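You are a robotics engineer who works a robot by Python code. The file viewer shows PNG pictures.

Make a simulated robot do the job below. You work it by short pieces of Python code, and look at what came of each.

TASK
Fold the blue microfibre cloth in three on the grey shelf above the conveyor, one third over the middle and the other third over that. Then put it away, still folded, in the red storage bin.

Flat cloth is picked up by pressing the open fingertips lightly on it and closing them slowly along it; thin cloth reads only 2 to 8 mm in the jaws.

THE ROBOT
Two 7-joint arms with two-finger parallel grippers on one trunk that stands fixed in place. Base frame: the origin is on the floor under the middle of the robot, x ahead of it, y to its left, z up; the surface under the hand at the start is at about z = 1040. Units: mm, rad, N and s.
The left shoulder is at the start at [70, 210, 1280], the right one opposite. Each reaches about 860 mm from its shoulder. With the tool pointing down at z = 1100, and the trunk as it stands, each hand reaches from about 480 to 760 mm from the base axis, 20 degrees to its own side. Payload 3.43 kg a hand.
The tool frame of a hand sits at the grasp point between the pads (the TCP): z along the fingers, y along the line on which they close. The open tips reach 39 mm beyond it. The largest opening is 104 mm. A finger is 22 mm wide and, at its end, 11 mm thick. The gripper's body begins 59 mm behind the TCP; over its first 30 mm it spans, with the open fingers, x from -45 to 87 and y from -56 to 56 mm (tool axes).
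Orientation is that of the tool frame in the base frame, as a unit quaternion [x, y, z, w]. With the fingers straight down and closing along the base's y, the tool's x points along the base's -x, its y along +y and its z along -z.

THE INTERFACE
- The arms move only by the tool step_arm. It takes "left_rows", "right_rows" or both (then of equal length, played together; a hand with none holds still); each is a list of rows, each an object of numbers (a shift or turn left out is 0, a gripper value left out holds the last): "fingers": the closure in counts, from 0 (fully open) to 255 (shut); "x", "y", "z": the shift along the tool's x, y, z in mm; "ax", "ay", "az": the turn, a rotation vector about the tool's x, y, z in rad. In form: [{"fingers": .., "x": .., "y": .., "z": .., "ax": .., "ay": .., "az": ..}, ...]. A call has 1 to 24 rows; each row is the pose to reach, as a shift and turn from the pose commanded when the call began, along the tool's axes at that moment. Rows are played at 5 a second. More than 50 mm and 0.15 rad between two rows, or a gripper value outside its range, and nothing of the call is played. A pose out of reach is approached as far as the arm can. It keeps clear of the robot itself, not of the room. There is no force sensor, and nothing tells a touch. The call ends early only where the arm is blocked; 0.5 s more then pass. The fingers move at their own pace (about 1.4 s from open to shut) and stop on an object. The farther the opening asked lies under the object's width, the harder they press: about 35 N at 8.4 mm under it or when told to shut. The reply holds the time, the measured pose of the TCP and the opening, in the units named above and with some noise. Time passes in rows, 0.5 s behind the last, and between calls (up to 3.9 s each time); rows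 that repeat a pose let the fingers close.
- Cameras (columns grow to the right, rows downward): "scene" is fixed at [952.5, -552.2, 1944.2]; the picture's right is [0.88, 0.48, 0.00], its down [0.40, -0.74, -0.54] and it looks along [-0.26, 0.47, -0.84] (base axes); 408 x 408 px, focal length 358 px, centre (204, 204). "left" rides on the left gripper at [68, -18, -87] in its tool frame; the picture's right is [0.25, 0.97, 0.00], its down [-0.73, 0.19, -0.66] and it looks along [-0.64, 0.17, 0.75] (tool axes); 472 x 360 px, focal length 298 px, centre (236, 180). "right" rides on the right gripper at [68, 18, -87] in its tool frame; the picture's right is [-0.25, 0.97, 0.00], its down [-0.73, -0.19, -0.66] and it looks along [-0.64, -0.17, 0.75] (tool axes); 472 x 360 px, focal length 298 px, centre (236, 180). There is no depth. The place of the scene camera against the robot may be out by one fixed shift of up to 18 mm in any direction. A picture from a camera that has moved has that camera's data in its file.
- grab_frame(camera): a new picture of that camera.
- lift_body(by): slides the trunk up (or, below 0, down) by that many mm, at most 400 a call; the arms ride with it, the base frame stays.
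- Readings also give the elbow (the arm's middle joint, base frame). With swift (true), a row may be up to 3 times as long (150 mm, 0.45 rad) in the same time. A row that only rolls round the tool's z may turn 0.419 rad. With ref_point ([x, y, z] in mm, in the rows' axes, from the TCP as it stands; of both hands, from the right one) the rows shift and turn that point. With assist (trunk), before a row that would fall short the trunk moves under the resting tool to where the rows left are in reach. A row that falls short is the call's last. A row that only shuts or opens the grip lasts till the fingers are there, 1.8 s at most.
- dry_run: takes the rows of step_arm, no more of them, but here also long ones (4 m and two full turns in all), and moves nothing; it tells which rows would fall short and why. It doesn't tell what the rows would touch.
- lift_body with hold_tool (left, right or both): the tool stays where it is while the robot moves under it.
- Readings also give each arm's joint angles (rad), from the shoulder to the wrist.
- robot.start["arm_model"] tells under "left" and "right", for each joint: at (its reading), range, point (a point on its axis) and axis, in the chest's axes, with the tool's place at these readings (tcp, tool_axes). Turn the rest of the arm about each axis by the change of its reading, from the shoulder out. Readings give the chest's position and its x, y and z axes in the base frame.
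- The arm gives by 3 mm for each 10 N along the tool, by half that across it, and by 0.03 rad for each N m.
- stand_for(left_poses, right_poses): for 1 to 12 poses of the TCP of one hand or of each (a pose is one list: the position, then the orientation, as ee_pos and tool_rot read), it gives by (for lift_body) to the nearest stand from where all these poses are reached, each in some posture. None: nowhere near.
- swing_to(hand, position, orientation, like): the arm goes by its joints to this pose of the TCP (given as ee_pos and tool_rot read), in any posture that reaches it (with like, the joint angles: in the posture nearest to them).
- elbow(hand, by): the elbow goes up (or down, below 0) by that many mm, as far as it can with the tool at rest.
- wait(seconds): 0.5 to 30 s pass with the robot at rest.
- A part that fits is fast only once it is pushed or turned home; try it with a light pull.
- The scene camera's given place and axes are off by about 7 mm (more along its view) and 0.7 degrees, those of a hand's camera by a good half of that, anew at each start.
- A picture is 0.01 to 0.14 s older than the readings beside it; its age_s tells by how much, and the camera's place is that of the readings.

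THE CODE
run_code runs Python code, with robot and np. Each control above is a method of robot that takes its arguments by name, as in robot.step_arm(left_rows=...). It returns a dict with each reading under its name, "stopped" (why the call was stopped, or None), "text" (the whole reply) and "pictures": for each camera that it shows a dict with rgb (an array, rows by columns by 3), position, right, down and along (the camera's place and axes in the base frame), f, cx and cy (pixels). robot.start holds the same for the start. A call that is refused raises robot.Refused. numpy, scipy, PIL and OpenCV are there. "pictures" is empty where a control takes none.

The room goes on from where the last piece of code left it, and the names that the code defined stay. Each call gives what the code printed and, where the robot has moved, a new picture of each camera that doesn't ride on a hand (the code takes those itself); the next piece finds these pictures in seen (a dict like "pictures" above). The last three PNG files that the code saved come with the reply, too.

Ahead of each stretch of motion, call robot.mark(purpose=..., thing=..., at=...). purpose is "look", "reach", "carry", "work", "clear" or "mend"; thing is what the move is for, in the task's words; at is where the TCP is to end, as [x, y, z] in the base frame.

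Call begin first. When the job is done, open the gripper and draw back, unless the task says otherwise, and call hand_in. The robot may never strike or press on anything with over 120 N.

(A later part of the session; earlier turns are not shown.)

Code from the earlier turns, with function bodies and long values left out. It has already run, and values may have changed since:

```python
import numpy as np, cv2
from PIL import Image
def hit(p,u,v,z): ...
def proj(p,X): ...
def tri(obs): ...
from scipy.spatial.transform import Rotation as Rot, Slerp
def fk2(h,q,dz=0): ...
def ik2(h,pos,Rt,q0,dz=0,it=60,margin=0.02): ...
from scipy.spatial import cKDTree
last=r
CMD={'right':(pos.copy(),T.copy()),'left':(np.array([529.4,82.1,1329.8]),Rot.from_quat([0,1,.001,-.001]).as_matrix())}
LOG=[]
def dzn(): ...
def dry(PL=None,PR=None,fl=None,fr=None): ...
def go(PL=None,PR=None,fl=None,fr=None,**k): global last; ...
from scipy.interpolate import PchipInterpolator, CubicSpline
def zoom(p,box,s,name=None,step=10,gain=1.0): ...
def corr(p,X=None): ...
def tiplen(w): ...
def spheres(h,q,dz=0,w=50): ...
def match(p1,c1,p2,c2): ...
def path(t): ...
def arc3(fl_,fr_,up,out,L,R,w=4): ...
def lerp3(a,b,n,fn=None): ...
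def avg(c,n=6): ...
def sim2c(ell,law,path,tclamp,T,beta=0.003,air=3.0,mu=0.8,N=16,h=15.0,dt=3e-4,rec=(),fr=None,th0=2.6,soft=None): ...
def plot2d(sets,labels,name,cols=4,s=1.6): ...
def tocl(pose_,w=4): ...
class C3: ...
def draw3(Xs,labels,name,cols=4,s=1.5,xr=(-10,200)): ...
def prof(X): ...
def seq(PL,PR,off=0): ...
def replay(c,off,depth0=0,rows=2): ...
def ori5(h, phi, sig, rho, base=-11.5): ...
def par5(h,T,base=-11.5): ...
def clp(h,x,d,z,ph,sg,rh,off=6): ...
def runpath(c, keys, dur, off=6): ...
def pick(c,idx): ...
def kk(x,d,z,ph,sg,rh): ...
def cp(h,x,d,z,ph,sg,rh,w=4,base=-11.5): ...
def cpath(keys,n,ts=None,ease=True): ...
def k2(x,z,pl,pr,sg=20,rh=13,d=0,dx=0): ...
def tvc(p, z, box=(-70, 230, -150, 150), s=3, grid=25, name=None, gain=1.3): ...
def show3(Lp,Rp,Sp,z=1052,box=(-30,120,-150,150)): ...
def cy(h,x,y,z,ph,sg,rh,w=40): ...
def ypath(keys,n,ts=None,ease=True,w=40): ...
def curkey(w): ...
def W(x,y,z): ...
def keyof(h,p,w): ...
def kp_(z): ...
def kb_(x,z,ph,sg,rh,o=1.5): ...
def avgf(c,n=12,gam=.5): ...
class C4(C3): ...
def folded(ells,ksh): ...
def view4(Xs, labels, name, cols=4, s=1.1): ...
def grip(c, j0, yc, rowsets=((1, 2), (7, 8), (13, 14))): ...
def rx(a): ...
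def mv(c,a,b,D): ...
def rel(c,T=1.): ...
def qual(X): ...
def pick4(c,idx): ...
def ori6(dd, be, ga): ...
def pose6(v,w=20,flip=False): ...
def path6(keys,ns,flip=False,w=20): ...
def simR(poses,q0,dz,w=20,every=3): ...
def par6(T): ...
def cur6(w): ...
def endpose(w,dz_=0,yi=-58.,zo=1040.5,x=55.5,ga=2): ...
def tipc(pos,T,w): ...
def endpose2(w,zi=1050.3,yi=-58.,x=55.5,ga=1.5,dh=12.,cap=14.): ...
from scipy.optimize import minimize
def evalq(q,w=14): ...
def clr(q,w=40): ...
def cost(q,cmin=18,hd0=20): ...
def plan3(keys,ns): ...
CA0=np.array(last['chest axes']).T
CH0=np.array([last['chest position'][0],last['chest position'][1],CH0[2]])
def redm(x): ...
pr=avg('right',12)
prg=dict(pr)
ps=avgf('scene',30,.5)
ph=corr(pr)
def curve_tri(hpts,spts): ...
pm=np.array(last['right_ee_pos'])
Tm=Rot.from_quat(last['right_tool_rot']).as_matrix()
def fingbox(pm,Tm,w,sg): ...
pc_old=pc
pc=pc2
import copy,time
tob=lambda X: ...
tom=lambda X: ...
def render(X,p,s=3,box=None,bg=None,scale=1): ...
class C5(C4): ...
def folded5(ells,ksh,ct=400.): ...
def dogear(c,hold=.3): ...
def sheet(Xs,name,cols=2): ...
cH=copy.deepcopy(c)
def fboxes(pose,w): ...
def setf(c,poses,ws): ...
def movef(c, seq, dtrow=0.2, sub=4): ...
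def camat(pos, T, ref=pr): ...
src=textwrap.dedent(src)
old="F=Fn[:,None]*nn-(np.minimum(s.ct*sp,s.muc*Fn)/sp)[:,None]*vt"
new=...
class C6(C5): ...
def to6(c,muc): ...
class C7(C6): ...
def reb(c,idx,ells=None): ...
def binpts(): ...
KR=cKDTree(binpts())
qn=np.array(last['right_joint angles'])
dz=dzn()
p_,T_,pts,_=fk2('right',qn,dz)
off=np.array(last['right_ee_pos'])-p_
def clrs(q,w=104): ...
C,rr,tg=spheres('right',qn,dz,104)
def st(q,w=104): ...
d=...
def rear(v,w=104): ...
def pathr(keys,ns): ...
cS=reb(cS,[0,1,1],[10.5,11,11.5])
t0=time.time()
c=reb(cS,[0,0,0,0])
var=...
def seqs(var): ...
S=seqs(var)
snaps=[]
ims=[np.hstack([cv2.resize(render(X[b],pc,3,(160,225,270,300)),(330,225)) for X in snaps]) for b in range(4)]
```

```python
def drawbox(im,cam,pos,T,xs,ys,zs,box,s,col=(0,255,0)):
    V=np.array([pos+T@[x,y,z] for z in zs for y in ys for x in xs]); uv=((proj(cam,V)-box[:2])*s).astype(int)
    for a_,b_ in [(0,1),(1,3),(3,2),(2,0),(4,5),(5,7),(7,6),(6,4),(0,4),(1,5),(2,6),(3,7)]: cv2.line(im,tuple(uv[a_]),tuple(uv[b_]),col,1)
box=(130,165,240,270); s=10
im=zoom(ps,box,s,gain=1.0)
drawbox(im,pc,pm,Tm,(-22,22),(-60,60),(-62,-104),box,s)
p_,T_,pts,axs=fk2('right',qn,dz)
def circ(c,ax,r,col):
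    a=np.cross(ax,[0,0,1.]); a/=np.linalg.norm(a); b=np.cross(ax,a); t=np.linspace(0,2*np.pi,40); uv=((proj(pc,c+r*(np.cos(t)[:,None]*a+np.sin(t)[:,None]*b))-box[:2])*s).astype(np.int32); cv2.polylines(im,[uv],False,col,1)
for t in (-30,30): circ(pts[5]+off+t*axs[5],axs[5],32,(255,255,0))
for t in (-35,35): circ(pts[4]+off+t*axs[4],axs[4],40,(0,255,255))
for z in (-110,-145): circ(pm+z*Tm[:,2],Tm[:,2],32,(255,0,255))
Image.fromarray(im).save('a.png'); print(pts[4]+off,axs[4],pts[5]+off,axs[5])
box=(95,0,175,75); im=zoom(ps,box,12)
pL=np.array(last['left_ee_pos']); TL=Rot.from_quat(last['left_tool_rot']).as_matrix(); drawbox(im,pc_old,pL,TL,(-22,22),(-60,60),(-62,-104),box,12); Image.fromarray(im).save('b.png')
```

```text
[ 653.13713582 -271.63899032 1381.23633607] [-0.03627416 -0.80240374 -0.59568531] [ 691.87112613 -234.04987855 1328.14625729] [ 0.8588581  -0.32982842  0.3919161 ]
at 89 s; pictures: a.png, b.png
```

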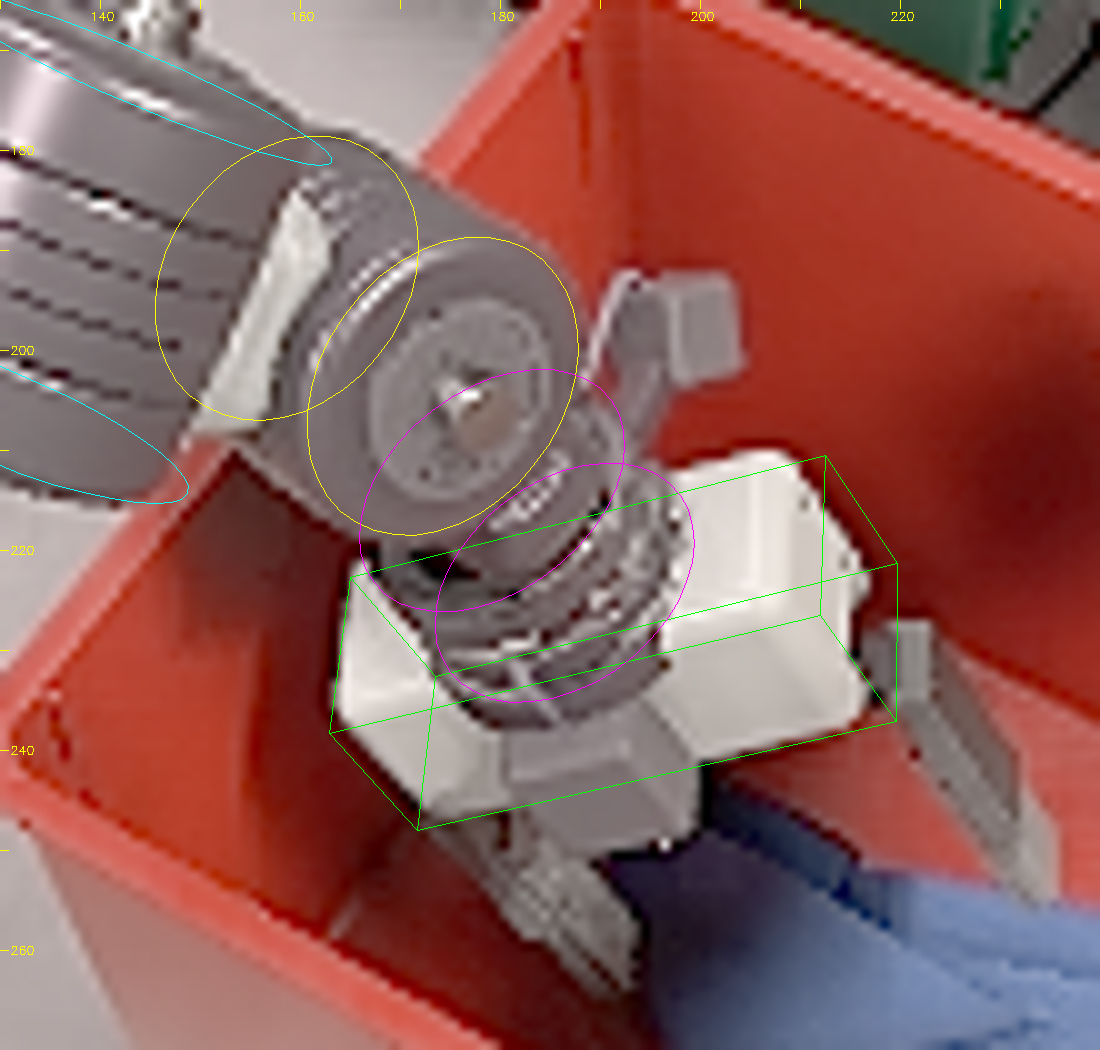

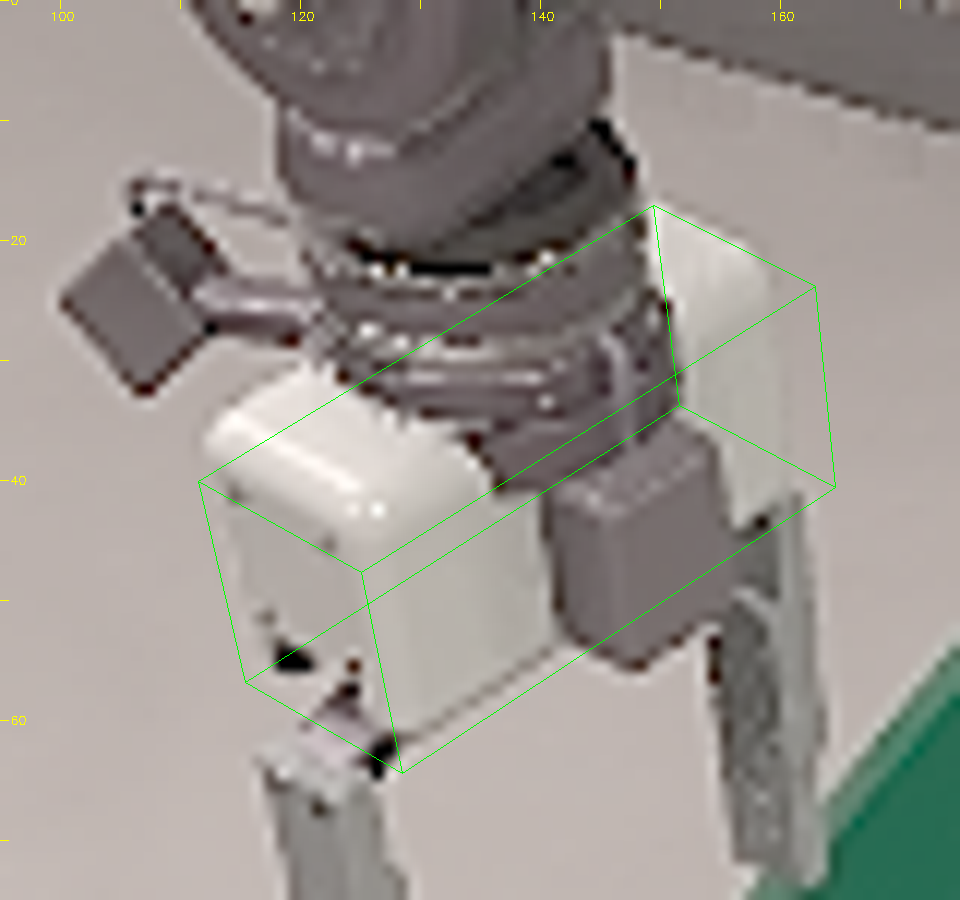

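```python
def boxpts(xs,ys,zs,n=4):
    g=[np.linspace(a,b,n) for a,b in (xs,ys,zs)]; G=np.stack(np.meshgrid(*g,indexing='ij'),-1).reshape(-1,3)
    e=sum(((G[:,k]==g[k][0])|(G[:,k]==g[k][-1])).astype(int) for k in range(3)); return G[e>=2]
HB=dict(body=boxpts((-21,21),(-57,57),(-105,-59),5),motor=boxpts((-45,-20),(-20,20),(-104,-59)),cam=boxpts((56,88),(4,34),(-108,-76)),cable=boxpts((40,72),(8,28),(-132,-100),3),
        fr=boxpts((-11,11),(-72,-52),(-60,15)),ff=boxpts((-11,11),(52,72),(-60,39)))
tt=np.linspace(0,2*np.pi,24,endpoint=False)
HB['neck']=np.array([[33*np.cos(t),33*np.sin(t),z] for z in np.linspace(-170,-105,7) for t in tt])
def cyl(c,ax,r,h,n=5):
    a=np.cross(ax,[0,0,1.]); a/=np.linalg.norm(a); b=np.cross(ax,a); return np.concatenate([c+s*ax+r*(np.cos(tt)[:,None]*a+np.sin(tt)[:,None]*b) for s in np.linspace(-h,h,n)])
def parts(q):
    p,T,pts,axs=fk2('right',q,dz); D={k:p+off+v@T.T for k,v in HB.items()}
    D['j6']=cyl(pts[5]+off,axs[5],33,35); D['j5']=cyl(pts[4]+off,axs[4],41,40); return D
def pcl(q): return {k:KR.query(v)[0].min() for k,v in parts(q).items()}
def pclv(q): return np.array(list(pcl(q).values()))
fm=lambda d:' '.join('%s %.0f'%kv for kv in d.items())
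print(fm(pcl(qn)))
for (xf,yf) in ((786,-168),(783,-192),(760,-222),(735,-255)):
  for hd in (5,15,26):
    best=None
    for s in range(2):
        rng=np.random.default_rng(s); q0=qn+rng.normal(0,.05,7); q0[6]-=np.radians(hd-26)
        cons=[dict(type='ineq',fun=lambda q:(pclv(q)-10)/10),dict(type='eq',fun=lambda q:np.r_[(st(q)[0][:2]-[xf,yf])/10,(st(q)[1]-hd)/10,q[2]+.9])]
        o=minimize(lambda q:(st(q)[0][2]+0.002*st(q)[3]**2)/10,q0,method='SLSQP',constraints=cons,bounds=[(1.2,1.7),(-.3,.6),(-1.8,-.6),(.2,1),(-1.42,1.42),(-1,1),(1,2.93)],options=dict(maxiter=80,eps=2e-3))
        if pclv(o.x).min()>9 and np.abs(st(o.x)[0][:2]-[xf,yf]).max()<1 and (best is None or o.fun<best.fun): best=o
    if best is not None:
        t=st(best.x); print((xf,yf),best.x.round(2),t[0].round(0),np.round(t[1:4],0),fm(pcl(best.x)))
```

```text
body 16 motor 50 cam 31 cable 32 fr 27 ff 73 neck 21 j6 19 j5 56
(786, -168) [ 1.4   0.13 -0.9   0.21 -0.87 -0.35  2.77] [ 786. -168. 1085.] [  5.  35. -10.] body 37 motor 74 cam 10 cable 32 fr 50 ff 57 neck 25 j6 10 j5 32
(786, -168) [ 1.4   0.16 -0.9   0.22 -0.9  -0.26  2.63] [ 786. -168. 1090.] [15. 38. -8.] body 35 motor 77 cam 10 cable 34 fr 49 ff 39 neck 24 j6 10 j5 35
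(786, -168) [ 1.41  0.17 -0.9   0.2  -0.94 -0.18  2.43] [ 786. -168. 1095.] [26. 40. -5.] body 33 motor 79 cam 10 cable 35 fr 50 ff 19 neck 22 j6 10 j5 38
(783, -192) [ 1.39  0.12 -0.9   0.23 -0.84 -0.49  2.7 ] [ 783. -192. 1077.] [ 5. 34. -1.] body 37 motor 74 cam 10 cable 29 fr 49 ff 69 neck 26 j6 10 j5 29
(783, -192) [ 1.39  0.14 -0.9   0.22 -0.88 -0.4   2.55] [ 783. -192. 1081.] [15. 35.  0.] body 34 motor 76 cam 9 cable 31 fr 48 ff 50 neck 24 j6 10 j5 33
(783, -192) [ 1.41  0.15 -0.9   0.2  -0.92 -0.32  2.36] [ 783. -192. 1085.] [26. 36.  3.] body 32 motor 78 cam 10 cable 33 fr 49 ff 30 neck 22 j6 10 j5 37
(760, -222) [ 1.4   0.11 -0.9   0.2  -0.88 -0.64  2.65] [ 760. -222. 1075.] [ 5. 28.  7.] body 25 motor 64 cam 19 cable 36 fr 34 ff 89 neck 20 j6 10 j5 34
(760, -222) [ 1.41  0.13 -0.9   0.2  -0.93 -0.55  2.5 ] [ 760. -222. 1076.] [15. 28.  6.] body 22 motor 66 cam 19 cable 39 fr 33 ff 72 neck 19 j6 10 j5 37
(760, -222) [ 1.41  0.12 -0.9   0.2  -0.95 -0.55  2.32] [ 760. -222. 1078.] [26. 25. 11.] body 21 motor 69 cam 11 cable 30 fr 33 ff 48 neck 17 j6 10 j5 39
(735, -255) [ 1.42  0.18 -0.9   0.21 -1.02 -0.6   2.69] [ 735. -255. 1076.] [ 5. 24.  4.] body 12 motor 33 cam 58 cable 54 fr 16 ff 77 neck 14 j6 10 j5 44
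(735, -255) [ 1.42  0.15 -0.9   0.2  -1.01 -0.66  2.5 ] [ 735. -255. 1078.] [15. 21. 11.] body 10 motor 47 cam 40 cable 42 fr 16 ff 99 neck 14 j6 10 j5 43
at 89 s; pictures: none, as the robot has not moved
```

```python
def simP(poses,q0):
    q=np.array(q0)
    for i,(p,T) in enumerate(poses):
        best=None
        q[2]=-.9; q[3]=max(q[3],.3)
        for _ in range(3): q,e=ik2('right',p-off,T,q,dz,40,margin=0.005)
        d=pcl(q); k=min(d,key=d.get); print(i,(p+T@[0,-57.5,39]).round(0),'e%.0f'%e,q.round(2),'min',k,round(d[k]),'| body %.0f cam %.0f j6 %.0f neck %.0f'%(d['body'],d['cam'],d['j6'],d['neck']))
    return q
pc_,Tc_=CMD['right']; S0=[*(pc_+Tc_@[0,-57.5,39]),*par6(Tc_)]; print(np.round(S0,1))
PA=pathr([S0,[750,-238,1110,23,27,6],[774,-186,1112,9,33,-7],[784,-166,1090,5,35,-12]],[2,4,3])
q=simP(PA,qn)
PB=pathr([[784,-166,1090,5,35,-12],[781,-192,1082,5,34,-4],[759,-222,1080,6,28,4],[738,-255,1081,8,24,5]],[3,4,4])
q=simP(PB,q)
dry(None,PA+PB,None,None)
```

```text
[ 746.7 -243.9 1088.5   26.    25.     8. ]
0 [ 748. -242. 1103.] e0 [ 1.42  0.23 -0.9   0.36 -1.11 -0.53  2.48] min body 13 | body 13 cam 29 j6 29 neck 23
1 [ 750. -238. 1110.] e0 [ 1.43  0.23 -0.89  0.37 -1.11 -0.54  2.51] min body 15 | body 15 cam 33 j6 36 neck 27
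2 [ 754. -229. 1111.] e0 [ 1.43  0.22 -0.87  0.33 -1.08 -0.52  2.54] min body 18 | body 18 cam 37 j6 37 neck 30
3 [ 761. -214. 1112.] e0 [ 1.44  0.19 -0.84  0.26 -1.04 -0.49  2.57] min body 23 | body 23 cam 31 j6 37 neck 34
4 [ 768. -198. 1112.] e0 [ 1.45  0.17 -0.82  0.21 -1.   -0.46  2.61] min cam 25 | body 28 cam 25 j6 36 neck 36
5 [ 774. -186. 1112.] e0 [ 1.44  0.16 -0.82  0.22 -0.98 -0.44  2.68] min cam 22 | body 32 cam 22 j6 34 neck 37
6 [ 778. -178. 1109.] e0 [ 1.43  0.16 -0.83  0.23 -0.95 -0.41  2.73] min cam 19 | body 34 cam 19 j6 29 neck 34
7 [ 781. -171. 1100.] e0 [ 1.41  0.16 -0.84  0.23 -0.92 -0.39  2.76] min cam 17 | body 35 cam 17 j6 21 neck 29
8 [ 784. -166. 1090.] e0 [ 1.41  0.13 -0.81  0.16 -0.88 -0.37  2.71] min j6 12 | body 37 cam 14 j6 12 neck 26
0 [ 784. -175. 1087.] e0 [ 1.39  0.16 -0.87  0.25 -0.88 -0.39  2.77] min j6 11 | body 36 cam 16 j6 11 neck 25
1 [ 783. -184. 1084.] e0 [ 1.38  0.16 -0.91  0.28 -0.89 -0.42  2.78] min j6 11 | body 36 cam 17 j6 11 neck 24
2 [ 781. -192. 1082.] e0 [ 1.38  0.17 -0.92  0.3  -0.89 -0.45  2.78] min j6 11 | body 35 cam 18 j6 11 neck 24
3 [ 778. -200. 1081.] e0 [ 1.38  0.16 -0.93  0.3  -0.89 -0.48  2.77] min j6 12 | body 33 cam 19 j6 12 neck 23
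4 [ 772. -207. 1081.] e0 [ 1.39  0.15 -0.93  0.27 -0.91 -0.52  2.74] min j6 13 | body 30 cam 20 j6 13 neck 22
5 [ 765. -214. 1080.] e0 [ 1.4   0.14 -0.92  0.25 -0.92 -0.56  2.71] min j6 13 | body 27 cam 22 j6 13 neck 21
6 [ 759. -222. 1080.] e0 [ 1.41  0.14 -0.9   0.23 -0.93 -0.6   2.67] min j6 14 | body 24 cam 26 j6 14 neck 21
7 [ 754. -230. 1080.] e0 [ 1.41  0.15 -0.88  0.22 -0.95 -0.62  2.65] min j6 13 | body 22 cam 33 j6 13 neck 20
8 [ 748. -238. 1080.] e0 [ 1.41  0.16 -0.87  0.22 -0.97 -0.63  2.64] min j6 14 | body 19 cam 40 j6 14 neck 19
9 [ 743. -246. 1080.] e0 [ 1.41  0.18 -0.86  0.23 -0.99 -0.63  2.63] min j6 14 | body 16 cam 47 j6 14 neck 18
10 [ 738. -255. 1081.] e0 [ 1.41  0.2  -0.87  0.24 -1.02 -0.63  2.63] min body 13 | body 13 cam 54 j6 13 neck 17
every row is in reach
at 89 s; pictures: scene
```

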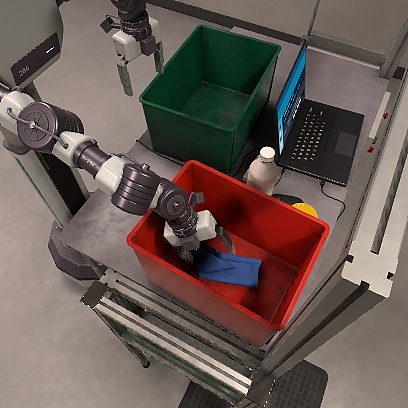

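```python
robot.mark(purpose='mend',thing='blue microfibre cloth',at=[float(v) for v in PB[-1][0].round(0)])
r=go(None,PA,None,None)
def now():
    global pm,Tm,qn,dz,off,pr,ph,ps,prg,CA0,CH0
    pm=np.array(last['right_ee_pos']); Tm=Rot.from_quat(last['right_tool_rot']).as_matrix(); qn=np.array(last['right_joint angles']); dz=dzn()
    CA0=np.array(last['chest axes']).T; CH0=np.array([last['chest position'][0],last['chest position'][1],CH0[2]]); off=pm-fk2('right',qn,dz)[0]
    print('rear tip',(pm+Tm@[0,-57.5,39]).round(1),np.round(par6(Tm),1),fm(pcl(qn)))
    pr=avg('right',10); ph=corr(pr); prg=dict(pr); prg['rgb']=(255*(pr['rgb']/255)**.5).astype(np.uint8); zoom(prg,(0,0,472,270),3,'r.png')
    ps=avgf('scene',20,.55); zoom(ps,(150,195,280,305),8,'s.png',gain=1.05)
now()
```

```text
stopped: None clock 92.0 chest z 1434.4
left pos [451.3, 54.5, 1360.7] err [-0.6  6.8  0.4] rot err [ 0.004 -0.004  0.004] w 103.8 q [2.314, 0.248, -1.908, 1.862, -1.22, 0.639, 2.976] elb [337.7, 268.1, 1665.7]
right pos [809.2, -177.3, 1153.2] err [-0.6 -0.  -0.3] rot err [-0.001 -0.004  0.002] w 104.2 q [1.283, 0.164, -0.459, 0.356, -0.817, -0.667, 2.522] elb [416.4, -256.0, 1359.5]
rear tip [ 783.5 -166.  1089.7] [  4.8  35.  -11.9] body 36 motor 73 cam 14 cable 36 fr 48 ff 58 neck 25 j6 9 j5 15
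at 92 s; pictures: scene, r.png, s.png
```

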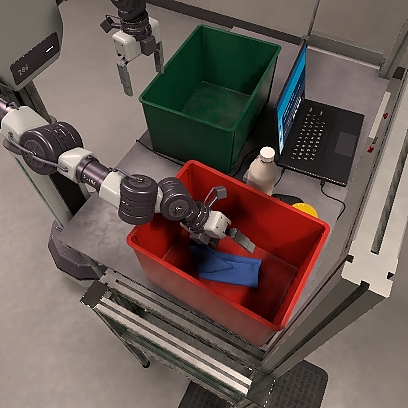

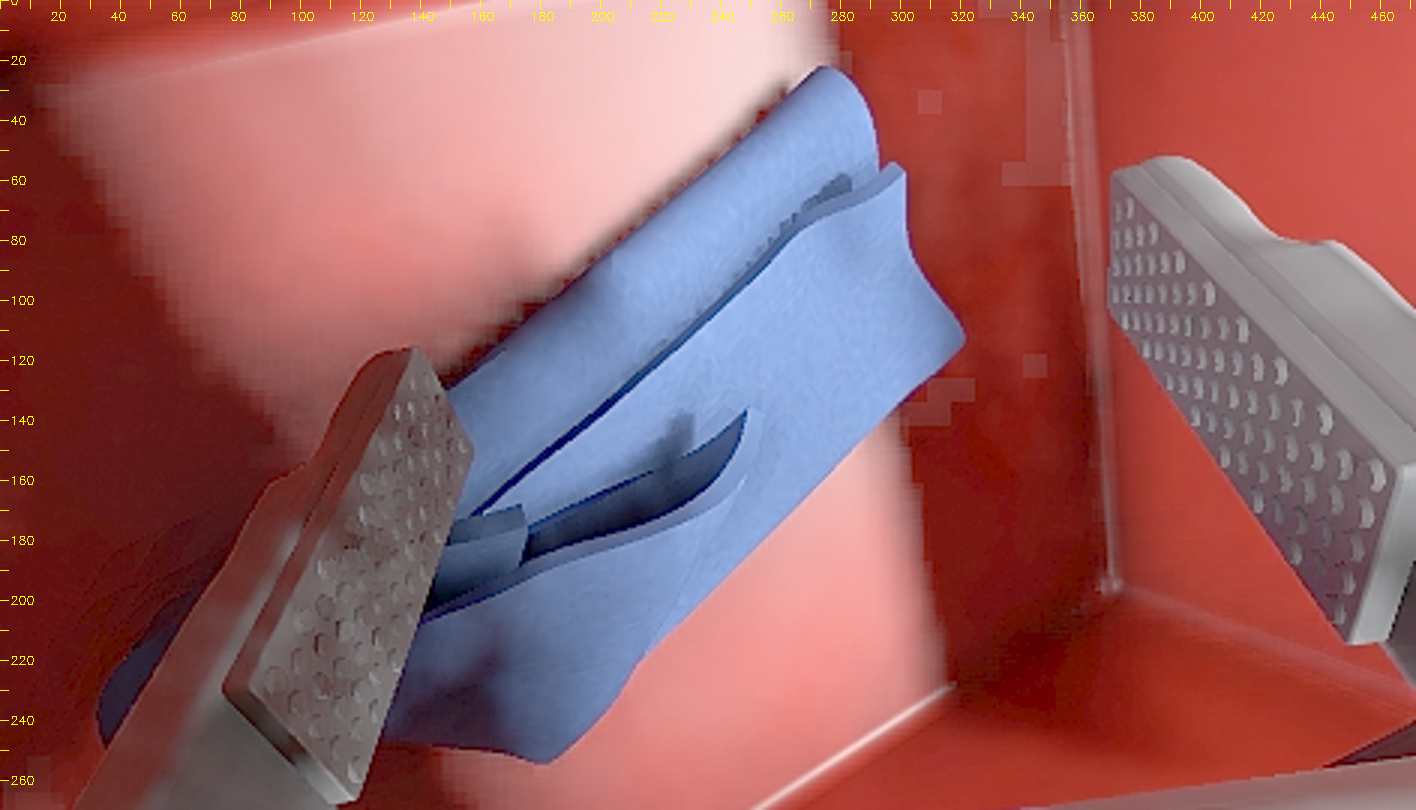

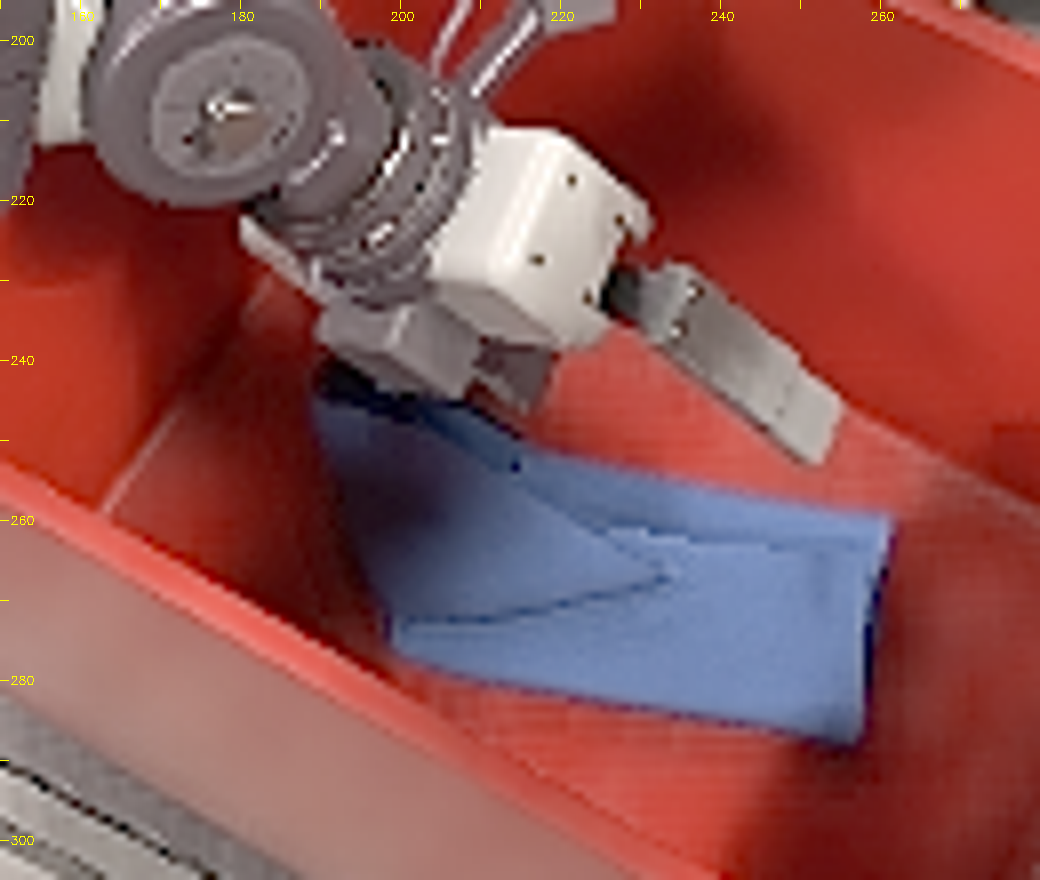

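```python
ph0=corr([p for p in LOG if p['cam']=='right' and abs(p['position'][1]+158)<4][-1])
for nm,(a,b,c_) in dict(tip=((306,48),(248.5,137),(234,266.8)),flapcorner=((239,27),(174,169),(215.5,252)),rightfold=((178,131),(182,254),(199,276.5))).items():
    print(nm,'hand-hand',tri([(ph0,*a),(ph,*b)])[0].round(0),'hand-scene',tri([(ph,*b),(pc,*c_)])[0].round(0),np.round(tri([(ph,*b),(pc,*c_)])[1],1))
E1=curve_tri([(240,167),(225,176),(200,185),(170,195),(145,206)],[(234,266.5),(229,264),(220,258.5),(214,254.5),(207,251),(201,248),(195,245.5)])
def ikq3(pose,q3,q0):
    p,T=pose; idx=[0,1,3,4,5,6]
    def res(x):
        q=np.array(q0,float); q[idx]=x; q[2]=q3; pp,TT,_,_=fk2('right',q,dz); return np.r_[pp+off-p,200*Rot.from_matrix(TT@T.T).as_rotvec()]
    from scipy.optimize import least_squares
    o=least_squares(res,np.clip(np.array(q0)[idx],[-1,-.39,.04,-1.46,-2,-3],[2.9,2.5,2.5,1.46,2,3]),bounds=([-1.1,-.4,.035,-1.466,-2,-3.001],[2.96,2.56,2.51,1.466,2,3.001])); q=np.array(q0,float); q[idx]=o.x; q[2]=q3; return q,np.linalg.norm(o.fun)
for k in (0,2,4,6,8,10):
    s_=''
    for q3 in (-.9,-.46,-.2,0.1):
        q,e=ikq3(PB[k],q3,qn); d=pcl(q); s_+='| q3 %.1f e%.0f q4 %.2f j5 %.0f j6 %.0f '%(q3,e,q[3],d['j5'],d['j6'])
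    print(k,s_)
```

```text
tip hand-hand [ 848. -197. 1076.] hand-scene [ 849. -199. 1071.] [0.7 0.7]
flapcorner hand-hand [ 791. -188. 1092.] hand-scene [ 791. -190. 1085.] [1.1 1.1]
rightfold hand-hand [ 777. -255. 1067.] hand-scene [ 778. -261. 1058.] [1. 1.]
(240, 167) [ 829. -206. 1091.] [226.3 262.4] [0.1 0.1]
(225, 176) [ 817. -205. 1093.] [222.3 259.9] [0.1 0.1]
(200, 185) [ 801. -203. 1092.] [217.  256.5] [0.1 0.1]
(170, 195) [ 783. -201. 1090.] [211.4 253.2] [0.1 0.1]
(145, 206) [ 769. -200. 1089.] [206.6 250.8] [0. 0.]
0 | q3 -0.9 e1 q4 0.14 j5 36 j6 10 | q3 -0.5 e0 q4 0.37 j5 14 j6 10 | q3 -0.2 e0 q4 0.50 j5 3 j6 10 | q3 0.1 e0 q4 0.66 j5 3 j6 18 
2 | q3 -0.9 e0 q4 0.21 j5 34 j6 10 | q3 -0.5 e0 q4 0.44 j5 11 j6 9 | q3 -0.2 e0 q4 0.56 j5 2 j6 9 | q3 0.1 e0 q4 0.72 j5 1 j6 21 
4 | q3 -0.9 e0 q4 0.19 j5 37 j6 12 | q3 -0.5 e0 q4 0.46 j5 12 j6 10 | q3 -0.2 e0 q4 0.61 j5 2 j6 11 | q3 0.1 e0 q4 0.72 j5 1 j6 19 
6 | q3 -0.9 e0 q4 0.09 j5 42 j6 12 | q3 -0.5 e0 q4 0.45 j5 16 j6 12 | q3 -0.2 e0 q4 0.62 j5 4 j6 13 | q3 0.1 e0 q4 0.68 j5 1 j6 17 
8 | q3 -0.9 e1 q4 0.08 j5 45 j6 13 | q3 -0.5 e0 q4 0.43 j5 20 j6 13 | q3 -0.2 e0 q4 0.60 j5 6 j6 14 | q3 0.1 e0 q4 0.68 j5 3 j6 17 
10 | q3 -0.9 e0 q4 0.07 j5 49 j6 13 | q3 -0.5 e0 q4 0.42 j5 24 j6 14 | q3 -0.2 e0 q4 0.59 j5 11 j6 15 | q3 0.1 e0 q4 0.71 j5 4 j6 18
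at 92 s; pictures: none, as the robot has not moved
```

```python
q=qn.copy(); pp,TT=pm,Tm
for i,(p,T) in enumerate(PB):
    q,e=ik2('right',p-off,T,q,dz,40,margin=0.005); d=pcl(q); print(i,'e%.0f'%e,q.round(2),'j5 %.0f j6 %.0f body %.0f'%(d['j5'],d['j6'],d['body']))
r=go(None,PB[:5],None,None)
now()
```

```text
0 e0 [ 1.29  0.16 -0.49  0.36 -0.8  -0.69  2.51] j5 15 j6 10 body 36
1 e0 [ 1.28  0.17 -0.52  0.38 -0.8  -0.71  2.51] j5 15 j6 9 body 36
2 e0 [ 1.28  0.17 -0.55  0.39 -0.79 -0.73  2.51] j5 15 j6 8 body 35
3 e0 [ 1.28  0.17 -0.57  0.4  -0.8  -0.76  2.51] j5 17 j6 9 body 33
4 e0 [ 1.29  0.17 -0.59  0.39 -0.81 -0.8   2.5 ] j5 20 j6 11 body 31
5 e0 [ 1.3   0.16 -0.6   0.38 -0.83 -0.83  2.49] j5 22 j6 12 body 27
6 e0 [ 1.31  0.17 -0.6   0.36 -0.85 -0.84  2.49] j5 24 j6 12 body 24
7 e0 [ 1.32  0.18 -0.6   0.36 -0.87 -0.85  2.48] j5 26 j6 12 body 22
8 e0 [ 1.32  0.19 -0.6   0.35 -0.9  -0.86  2.48] j5 28 j6 13 body 19
9 e0 [ 1.32  0.2  -0.59  0.35 -0.92 -0.86  2.48] j5 29 j6 13 body 16
10 e0 [ 1.33  0.21 -0.59  0.35 -0.95 -0.87  2.48] j5 31 j6 13 body 13
stopped: None clock 94.4 chest z 1434.4
left pos [451.3, 54.6, 1360.6] err [-0.6  6.9  0.3] rot err [ 0.002 -0.004  0.006] w 103.8 q [2.314, 0.246, -1.908, 1.862, -1.22, 0.639, 2.974] elb [337.7, 268.1, 1665.7]
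right pos [800.5, -202.5, 1143.5] err [ 0.   0.9 -0.3] rot err [-0.003  0.002 -0.   ] w 104.2 q [1.278, 0.178, -0.592, 0.428, -0.82, -0.803, 2.519] elb [415.3, -254.1, 1359.1]
rear tip [ 772.1 -206.1 1080.2] [ 5.4 31.5  0.9] body 30 motor 68 cam 19 cable 38 fr 41 ff 80 neck 21 j6 10 j5 19
at 94 s; pictures: scene, r.png, s.png
```

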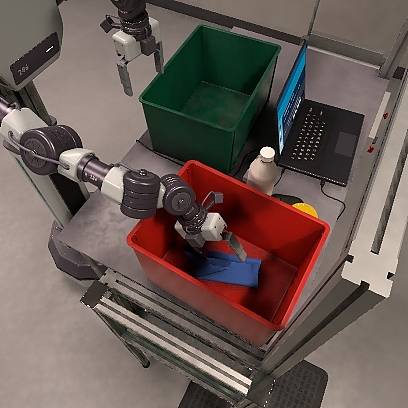

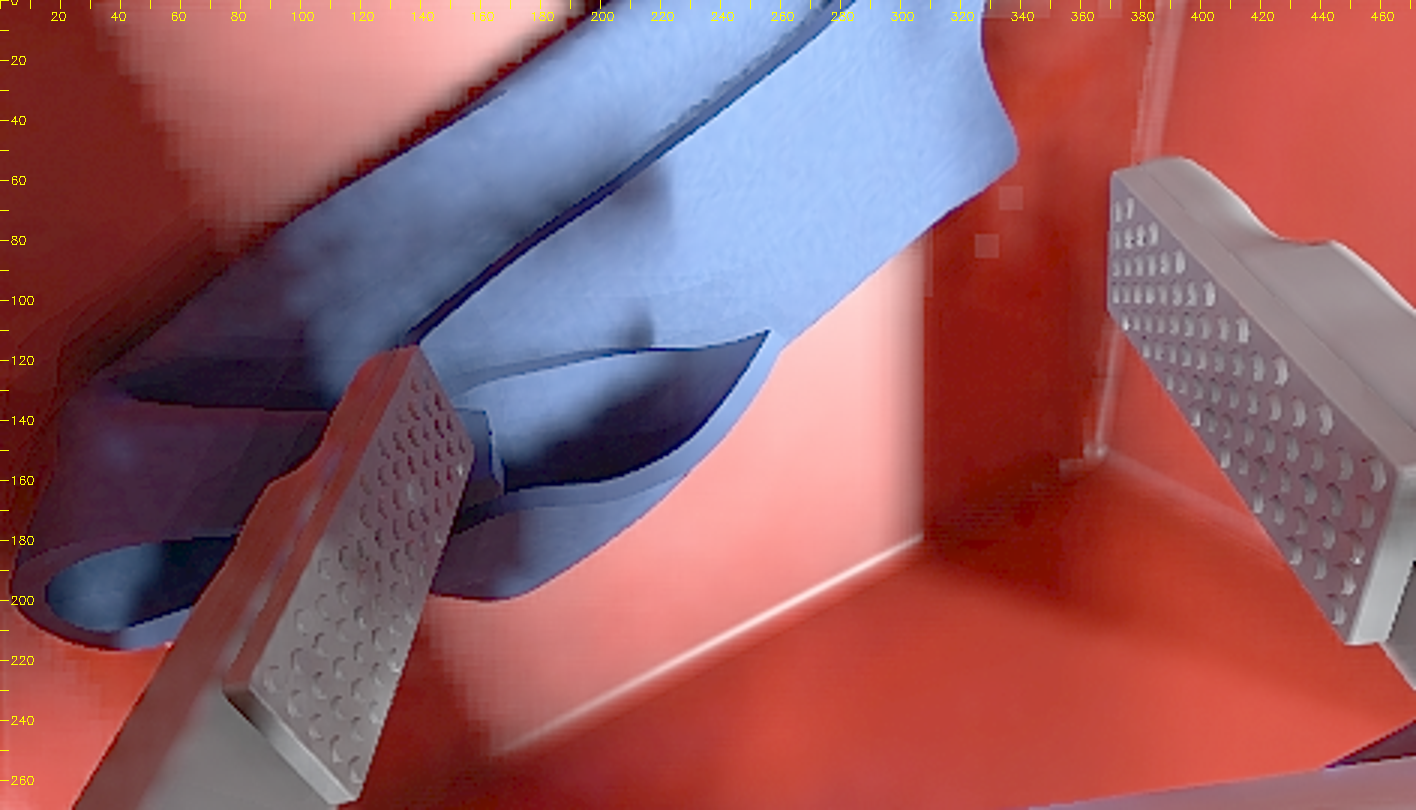

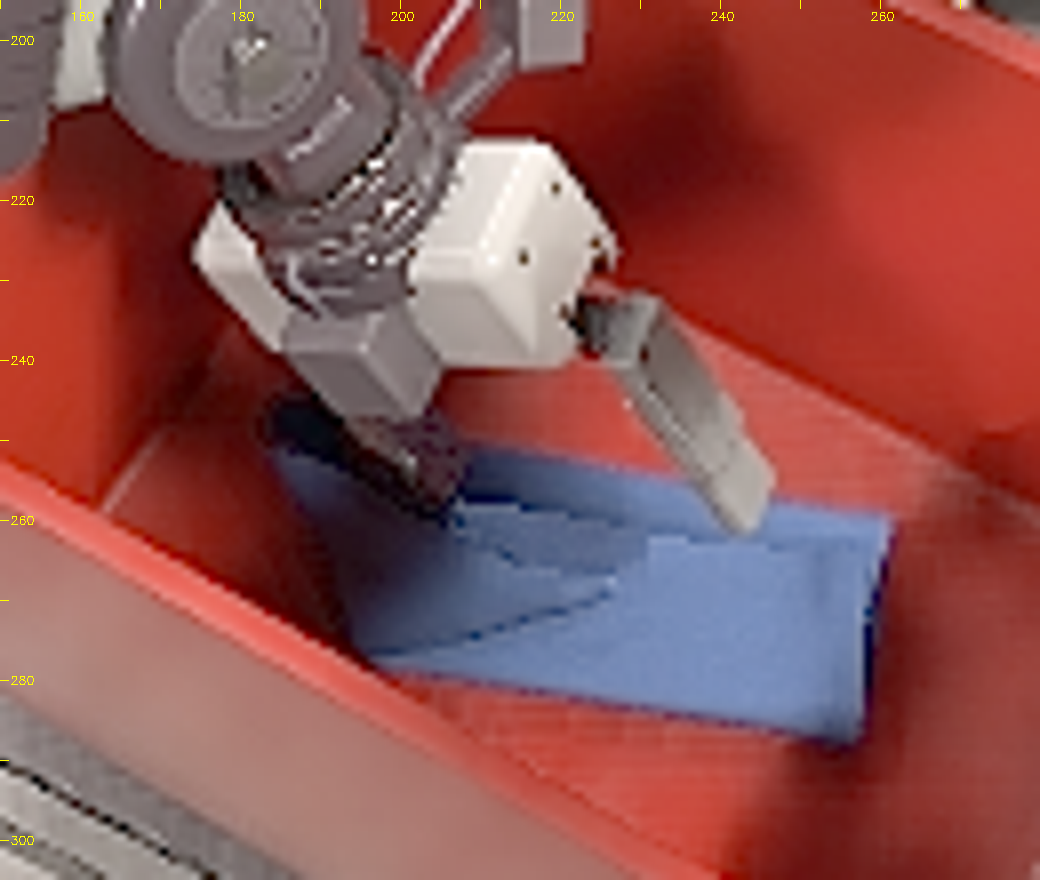

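```python
import scipy.sparse as sp_
def setmesh(s,diags):
    n=s.n; N=n*n; idx=np.arange(N).reshape(n,n); I,J=np.meshgrid(np.arange(n),np.arange(n),indexing='ij'); U=np.stack([I.ravel(),J.ravel()],1)*s.h
    a,b,c_,d=idx[:-1,:-1].ravel(),idx[1:,:-1].ravel(),idx[1:,1:].ravel(),idx[:-1,1:].ravel(); par=(I[:-1,:-1]+J[:-1,:-1]).ravel()%2
    fl={0:par*0,1:par*0+1,2:par}[diags].astype(bool)[:,None]
    tri=np.concatenate([np.where(fl,np.stack([a,b,d],1),np.stack([a,b,c_],1)),np.where(fl,np.stack([b,c_,d],1),np.stack([a,c_,d],1))])
    ed={}
    for t in tri:
        for k in range(3): ed.setdefault(tuple(sorted((t[k],t[(k+1)%3]))),[]).append(t[(k+2)%3])
    E=np.array(list(ed)); Q=sp_.lil_matrix((N,N)); cot=lambda u,v:(u@v)/abs(u[0]*v[1]-u[1]*v[0])
    for (i,j),o in ed.items():
        if len(o)<2: continue
        e0=U[j]-U[i]; e1_=U[o[0]]-U[i]; e2_=U[o[1]]-U[i]; e3=U[o[0]]-U[j]; e4=U[o[1]]-U[j]
        c01,c02,c03,c04=cot(e0,e1_),cot(e0,e2_),cot(-e0,e3),cot(-e0,e4); K=np.array([c03+c04,c01+c02,-c01-c03,-c02-c04]); v=[i,j,*o]
        for x in range(4):
            for y in range(4): Q[v[x],v[y]]+=K[x]*K[y]/s.h**2
    s.Q=Q.tocsr(); s.tri=tri; s.E=E; s.L0=np.linalg.norm(U[E[:,0]]-U[E[:,1]],axis=1)[:,None,None]
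    s.D=sp_.csr_matrix((np.r_[-np.ones(len(E)),np.ones(len(E))],(np.r_[np.arange(len(E)),np.arange(len(E))],np.r_[E[:,0],E[:,1]])),shape=(len(E),N)); s.DT=s.D.T.tocsr()
    ij=np.stack(np.divmod(np.arange(N),n),-1); s.far=np.abs(ij[:,None]-ij[s.tri].mean(1)[None]).max(-1)>1.2; s.cnt=0
    s.ke=np.where(s.L0>s.h*1.1,s.kd,3e5)
    z=0.5*1e-3*U[:,0]**2; return (z@s.Q@z)/(1e-6*(s.h*(n-1))**2)
def f3t(s):
    B=s.B; N=s.n*s.n; X=s.x.reshape(B,N,3).transpose(1,0,2).reshape(N,-1); V=s.v.reshape(B,N,3).transpose(1,0,2).reshape(N,-1)
    d=(s.D@X).reshape(-1,B,3); dv=(s.D@V).reshape(-1,B,3); l=np.sqrt((d*d).sum(-1,keepdims=True)); u=d/l
    fs=(s.ke*(l-s.L0)+100*(dv*u).sum(-1,keepdims=True))*u
    f=-(s.DT@fs.reshape(-1,B*3)).reshape(N,B,3)-(s.Q@(X+s.beta*V)).reshape(N,B,3)*(s.kb.reshape(1,B,1)*s.h)
    f=f.transpose(1,0,2).reshape(s.x.shape); x,v=s.x,s.v
    f=f/s.m-s.air*v; f[...,2]-=9810
    pen=np.maximum(0,-x[...,2]); Nn=np.maximum(0,3e5*pen-600*v[...,2]*(pen>0)); f[...,2]+=Nn
    spd=np.sqrt(v[...,0]**2+v[...,1]**2)+1e-9; f[...,:2]-=(np.minimum(2000*spd,s.mu*Nn)/spd)[...,None]*v[...,:2]
    return f
ns_={}; exec(src.replace(old,new).replace("C3.forces(s)","f3t(s)"),globals(),ns_)
class C8(C7):
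    kd=2e5; forces=ns_['forces']
t0=time.time(); RES={}
for dg in (0,1):
    c=to6(cH,1.0); c.__class__=C8; c=reb(c,[3,3,3],[10,12,14]); print(setmesh(c,dg))
    c.run(.3,{'h':c.x[:,c.cl['h'][0],c.cl['h'][1]].copy()}); c.run(1.0); RES[dg]=c; print(time.time()-t0)
    for b in range(3): print([tob(c.x[b,i,0]).round(0).astype(int).tolist() for i in (15,13,11,8,5,2,0)], np.abs(c.v[b]).max().round(0), c.x[b,:,12,2].max().round(0))
sheet([RES[dg].x[b] for b in range(3) for dg in (0,1)],'a.png')
```

```text
0.9333333333315379
16.991958379745483
[[819, -205, 1061], [795, -201, 1076], [765, -204, 1074], [728, -223, 1080], [728, -214, 1084], [770, -207, 1068], [779, -206, 1073]] 3.0 15.0
[[771, -194, 1056], [750, -207, 1072], [728, -227, 1070], [698, -247, 1051], [717, -222, 1074], [761, -218, 1070], [774, -231, 1069]] 40.0 14.0
[[693, -237, 1055], [702, -266, 1051], [711, -294, 1047], [698, -250, 1047], [685, -207, 1047], [688, -221, 1051], [694, -250, 1051]] 2.0 14.0
0.9333333333309404
34.96747374534607
[[845, -197, 1059], [816, -198, 1062], [788, -198, 1070], [756, -211, 1076], [745, -196, 1085], [764, -176, 1073], [785, -188, 1072]] 6.0 14.0
[[840, -193, 1059], [813, -197, 1063], [784, -199, 1069], [743, -204, 1083], [708, -203, 1084], [747, -189, 1088], [776, -194, 1085]] 5.0 14.0
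[[836, -191, 1060], [836, -213, 1072], [809, -205, 1067], [768, -191, 1072], [729, -179, 1086], [750, -161, 1071], [780, -166, 1069]] 14.0 14.0
at 94 s; pictures: a.png
```

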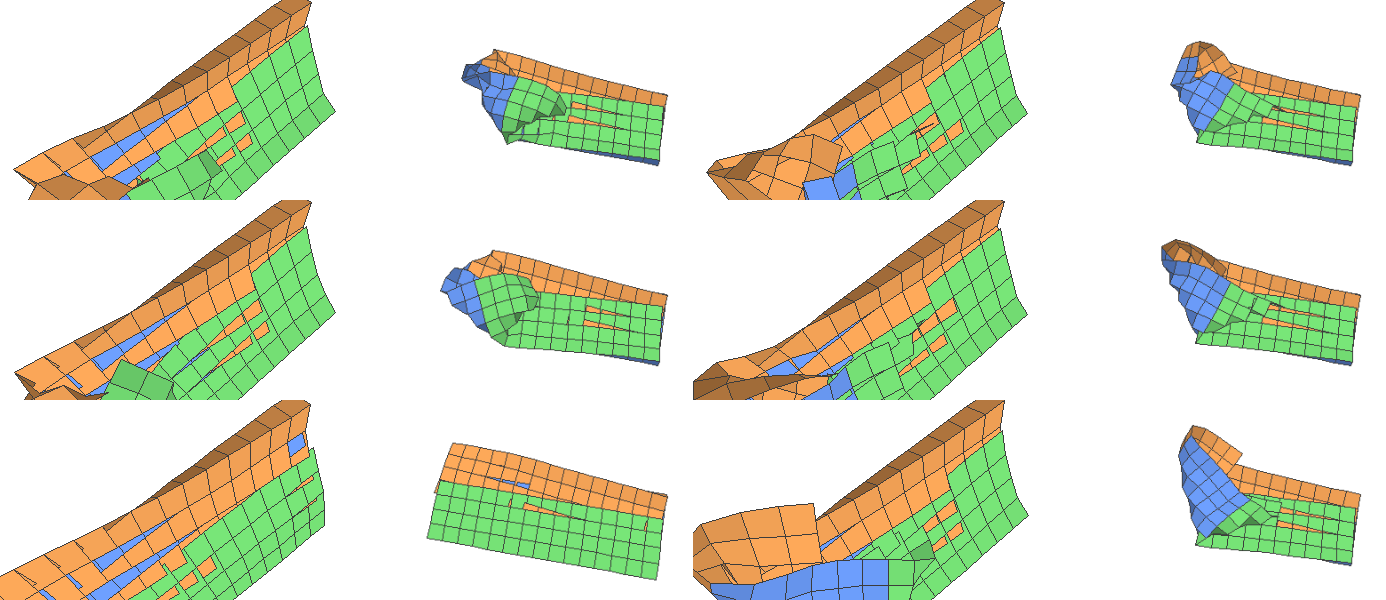

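```python
print('tip',tri([(ph,257,111),(pc,226.5,268.3)]))
E1=curve_tri([(251,130),(238,148),(222,161),(200,166),(175,168),(157,178),(65,206),(45,213),(20,208)],[(226.5,268),(220,266.5),(213,264),(207,260.7),(200,258),(192,254.5),(186,251.5),(183,249)])
print('side edge of tip, z guesses'); 
for uv in [(230,116),(200,118),(170,123),(152,131)]: print(uv,[hit(ph,*uv,z).round(0).tolist() for z in (1066,1076,1086)])
print('flap corner',[hit(ph,167,163,z).round(0).tolist() for z in (1080,1090)],[hit(ph,162,138,z).round(0).tolist() for z in (1070,1080,1090)])
print('V',hit(pc,195,277.5,1056).round(0))
zoom(prg,(0,90,280,230),5,'r.png'); zoom(ps,(172,232,242,287),16,'s.png',gain=1.25)
```

```text
tip (array([ 836.14328686, -217.5493138 , 1085.90581564]), [np.float64(0.8572201913492709), np.float64(0.8572201913492168)])
(251, 130) [ 827. -223. 1093.] [222.8 267.2] [0. 0.]
(238, 148) [ 815. -227. 1098.] [217.9 265.7] [0.1 0.1]
(222, 161) [ 803. -229. 1099.] [213.5 264.2] [0.1 0.1]
(200, 166) [ 791. -228. 1097.] [209.4 262. ] [0. 0.]
(175, 168) [ 779. -226. 1091.] [205.6 260.2] [0. 0.]
(157, 178) [ 769. -226. 1091.] [201.9 258.7] [0.2 0.2]
(65, 206) [ 724. -225. 1082.] [187. 252.] [0. 0.]
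(45, 213) [ 715. -223. 1082.] [184.3 250.1] [0. 0.]
(20, 208) [ 707. -219. 1075.] [183. 249.] [1.3 1.3]
side edge of tip, z guesses
(230, 116) [[828.0, -224.0, 1066.0], [824.0, -219.0, 1076.0], [819.0, -213.0, 1086.0]]
(200, 118) [[809.0, -217.0, 1066.0], [805.0, -212.0, 1076.0], [802.0, -207.0, 1086.0]]
(170, 123) [[790.0, -213.0, 1066.0], [788.0, -208.0, 1076.0], [786.0, -203.0, 1086.0]]
(152, 131) [[779.0, -213.0, 1066.0], [778.0, -208.0, 1076.0], [776.0, -204.0, 1086.0]]
flap corner [[778.0, -228.0, 1080.0], [777.0, -221.0, 1090.0]] [[782.0, -217.0, 1070.0], [781.0, -212.0, 1080.0], [779.0, -207.0, 1090.0]]
V [ 771. -267. 1056.]
at 94 s; pictures: r.png, s.png
```

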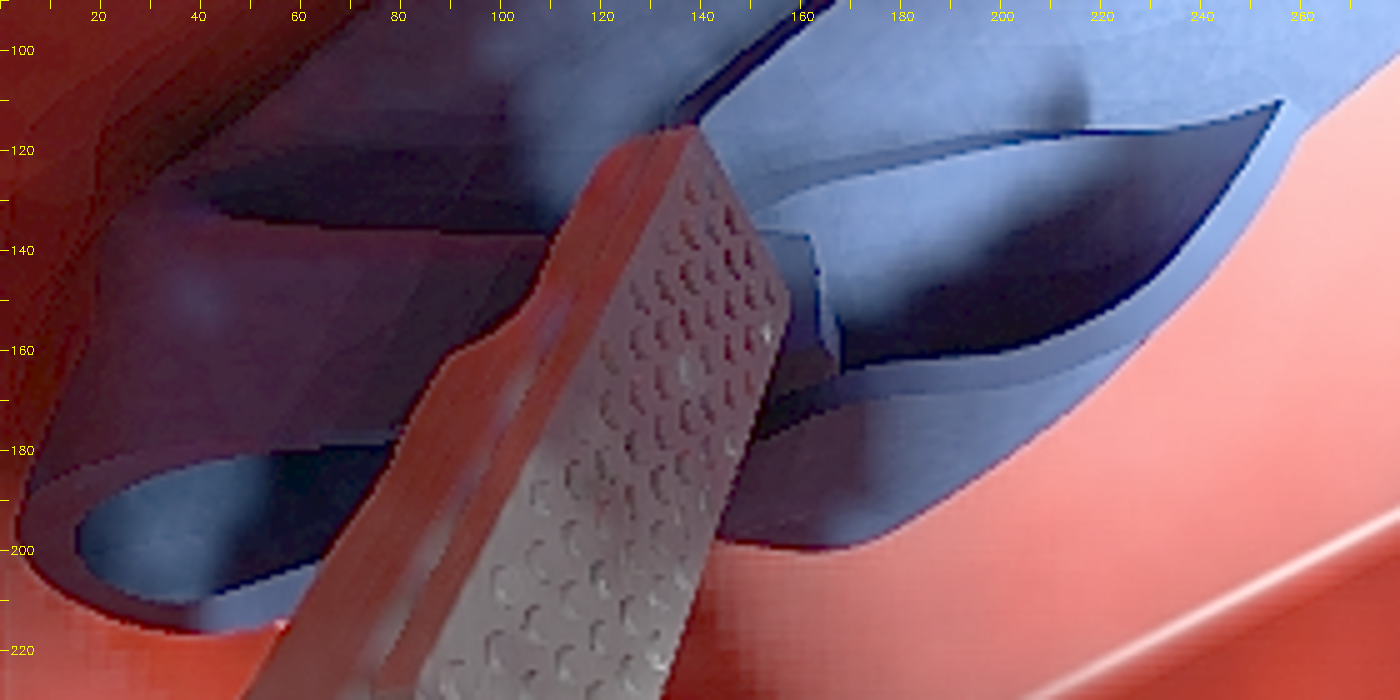

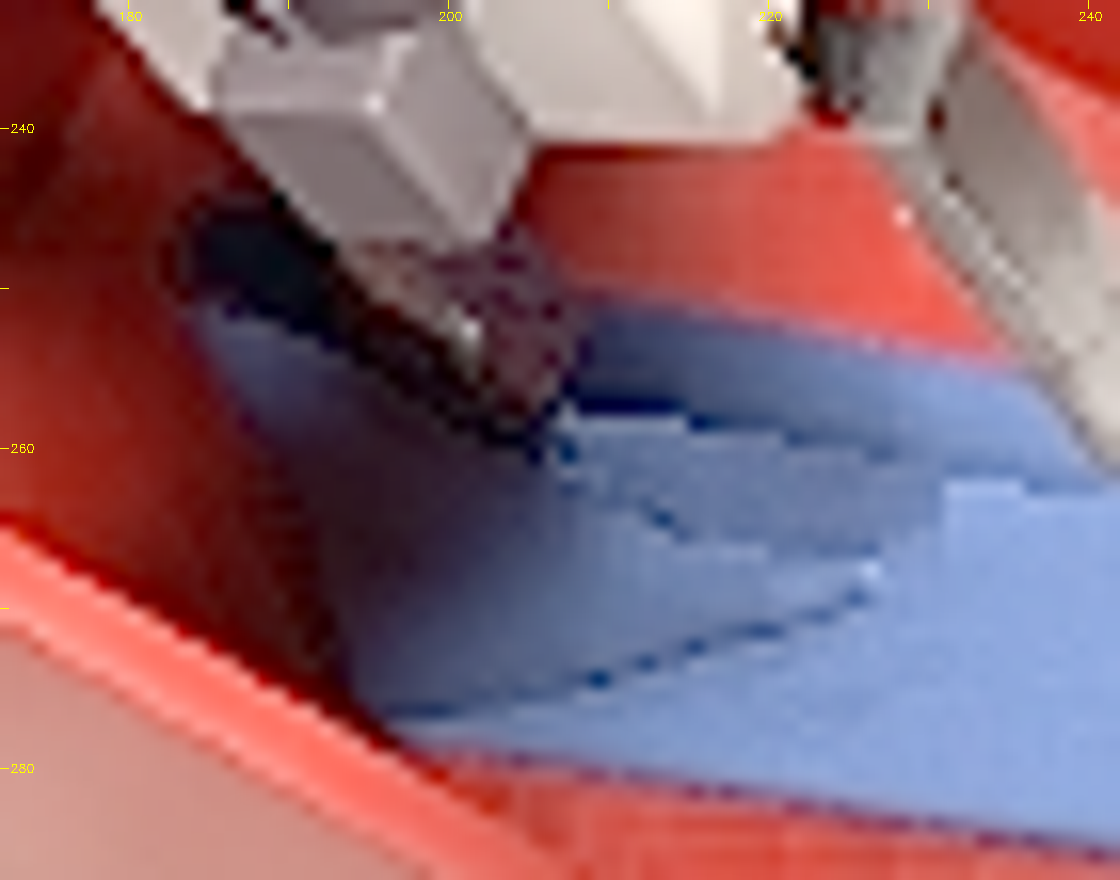

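```python
print(last['clock'], last['right_ee_pos'], last['right_width'])
def tostate(base,dg,ells):
    c=to6(cH,1.0); c.__class__=C8; c=reb(c,[3]*len(ells),ells); setmesh(c,dg); c.fing=None
    nodes=[(15,0),(13,0),(11,0),(0,0),(5,0),(8,15),(6,15),(10,15),(15,9),(15,12),(15,15)]
    tg={(15,0):[836,-217.5,1086],(13,0):[808,-228,1098],(11,0):[779,-227,1093],(0,0):[779,-221,1087],(5,0):[709,-214,1076]}
    I=np.array([n[0] for n in nodes]);J=np.array([n[1] for n in nodes]); c.cl={'h':(I,J)}; Tg=c.x[:,I,J].copy()
    for m,n in enumerate(nodes[:5]): Tg[:,m]=tom(tg[n])
    c.run(.4,{'h':Tg}); setf(c,[(pm,Tm)]*c.B,[104]*c.B); c.run(.15,{'h':Tg}); c.run(.5); return c
t0=time.time(); ST={}
for dg in (0,1,2):
    ST[dg]=c=tostate(None,dg,[11,12.5,14])
    for b in range(3): print(dg,[tob(c.x[b,i,0]).round(0).astype(int).tolist() for i in (15,13,11,8,5,2,0)], np.abs(c.v[b]).max().round(0))
print(time.time()-t0)
ims=[[np.hstack([render(ST[dg].x[b],ph,1,(-20,20,300,240)),cv2.resize(render(ST[dg].x[b],pc,3,(160,225,240,300)),(235,220))]) for b in range(3)] for dg in (0,1,2)]
Image.fromarray(np.vstack([np.hstack(r_) for r_ in ims])).save('a.png')
```

```text
94.4 [800.5, -202.5, 1143.5] 104.2
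0 [[792, -216, 1060], [770, -227, 1078], [750, -244, 1080], [712, -248, 1054], [688, -212, 1059], [723, -237, 1068], [749, -239, 1080]] 103.0
0 [[762, -198, 1067], [744, -220, 1063], [726, -242, 1069], [700, -253, 1047], [686, -210, 1048], [705, -234, 1055], [724, -257, 1052]] 256.0
0 [[791, -209, 1064], [764, -221, 1058], [736, -233, 1061], [700, -252, 1047], [686, -209, 1049], [710, -235, 1055], [730, -256, 1051]] 71.0
1 [[822, -209, 1072], [804, -228, 1086], [774, -235, 1085], [730, -240, 1078], [694, -221, 1061], [733, -230, 1077], [763, -232, 1081]] 33.0
1 [[780, -192, 1065], [759, -212, 1073], [739, -231, 1083], [705, -247, 1065], [688, -212, 1047], [704, -230, 1054], [726, -248, 1063]] 305.0
1 [[775, -206, 1097], [757, -228, 1097], [734, -245, 1088], [703, -249, 1059], [688, -210, 1047], [702, -228, 1054], [721, -251, 1060]] 64.0
2 [[797, -185, 1078], [783, -209, 1088], [757, -219, 1084], [715, -230, 1072], [687, -207, 1051], [715, -227, 1068], [740, -211, 1064]] 74.0
2 [[794, -184, 1076], [781, -208, 1090], [757, -221, 1089], [716, -226, 1071], [692, -210, 1063], [727, -224, 1087], [756, -217, 1081]] 132.0
2 [[797, -187, 1090], [780, -210, 1096], [754, -222, 1090], [714, -228, 1070], [693, -213, 1063], [727, -221, 1090], [757, -220, 1085]] 47.0
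49.66222095489502
at 94 s; pictures: a.png
```

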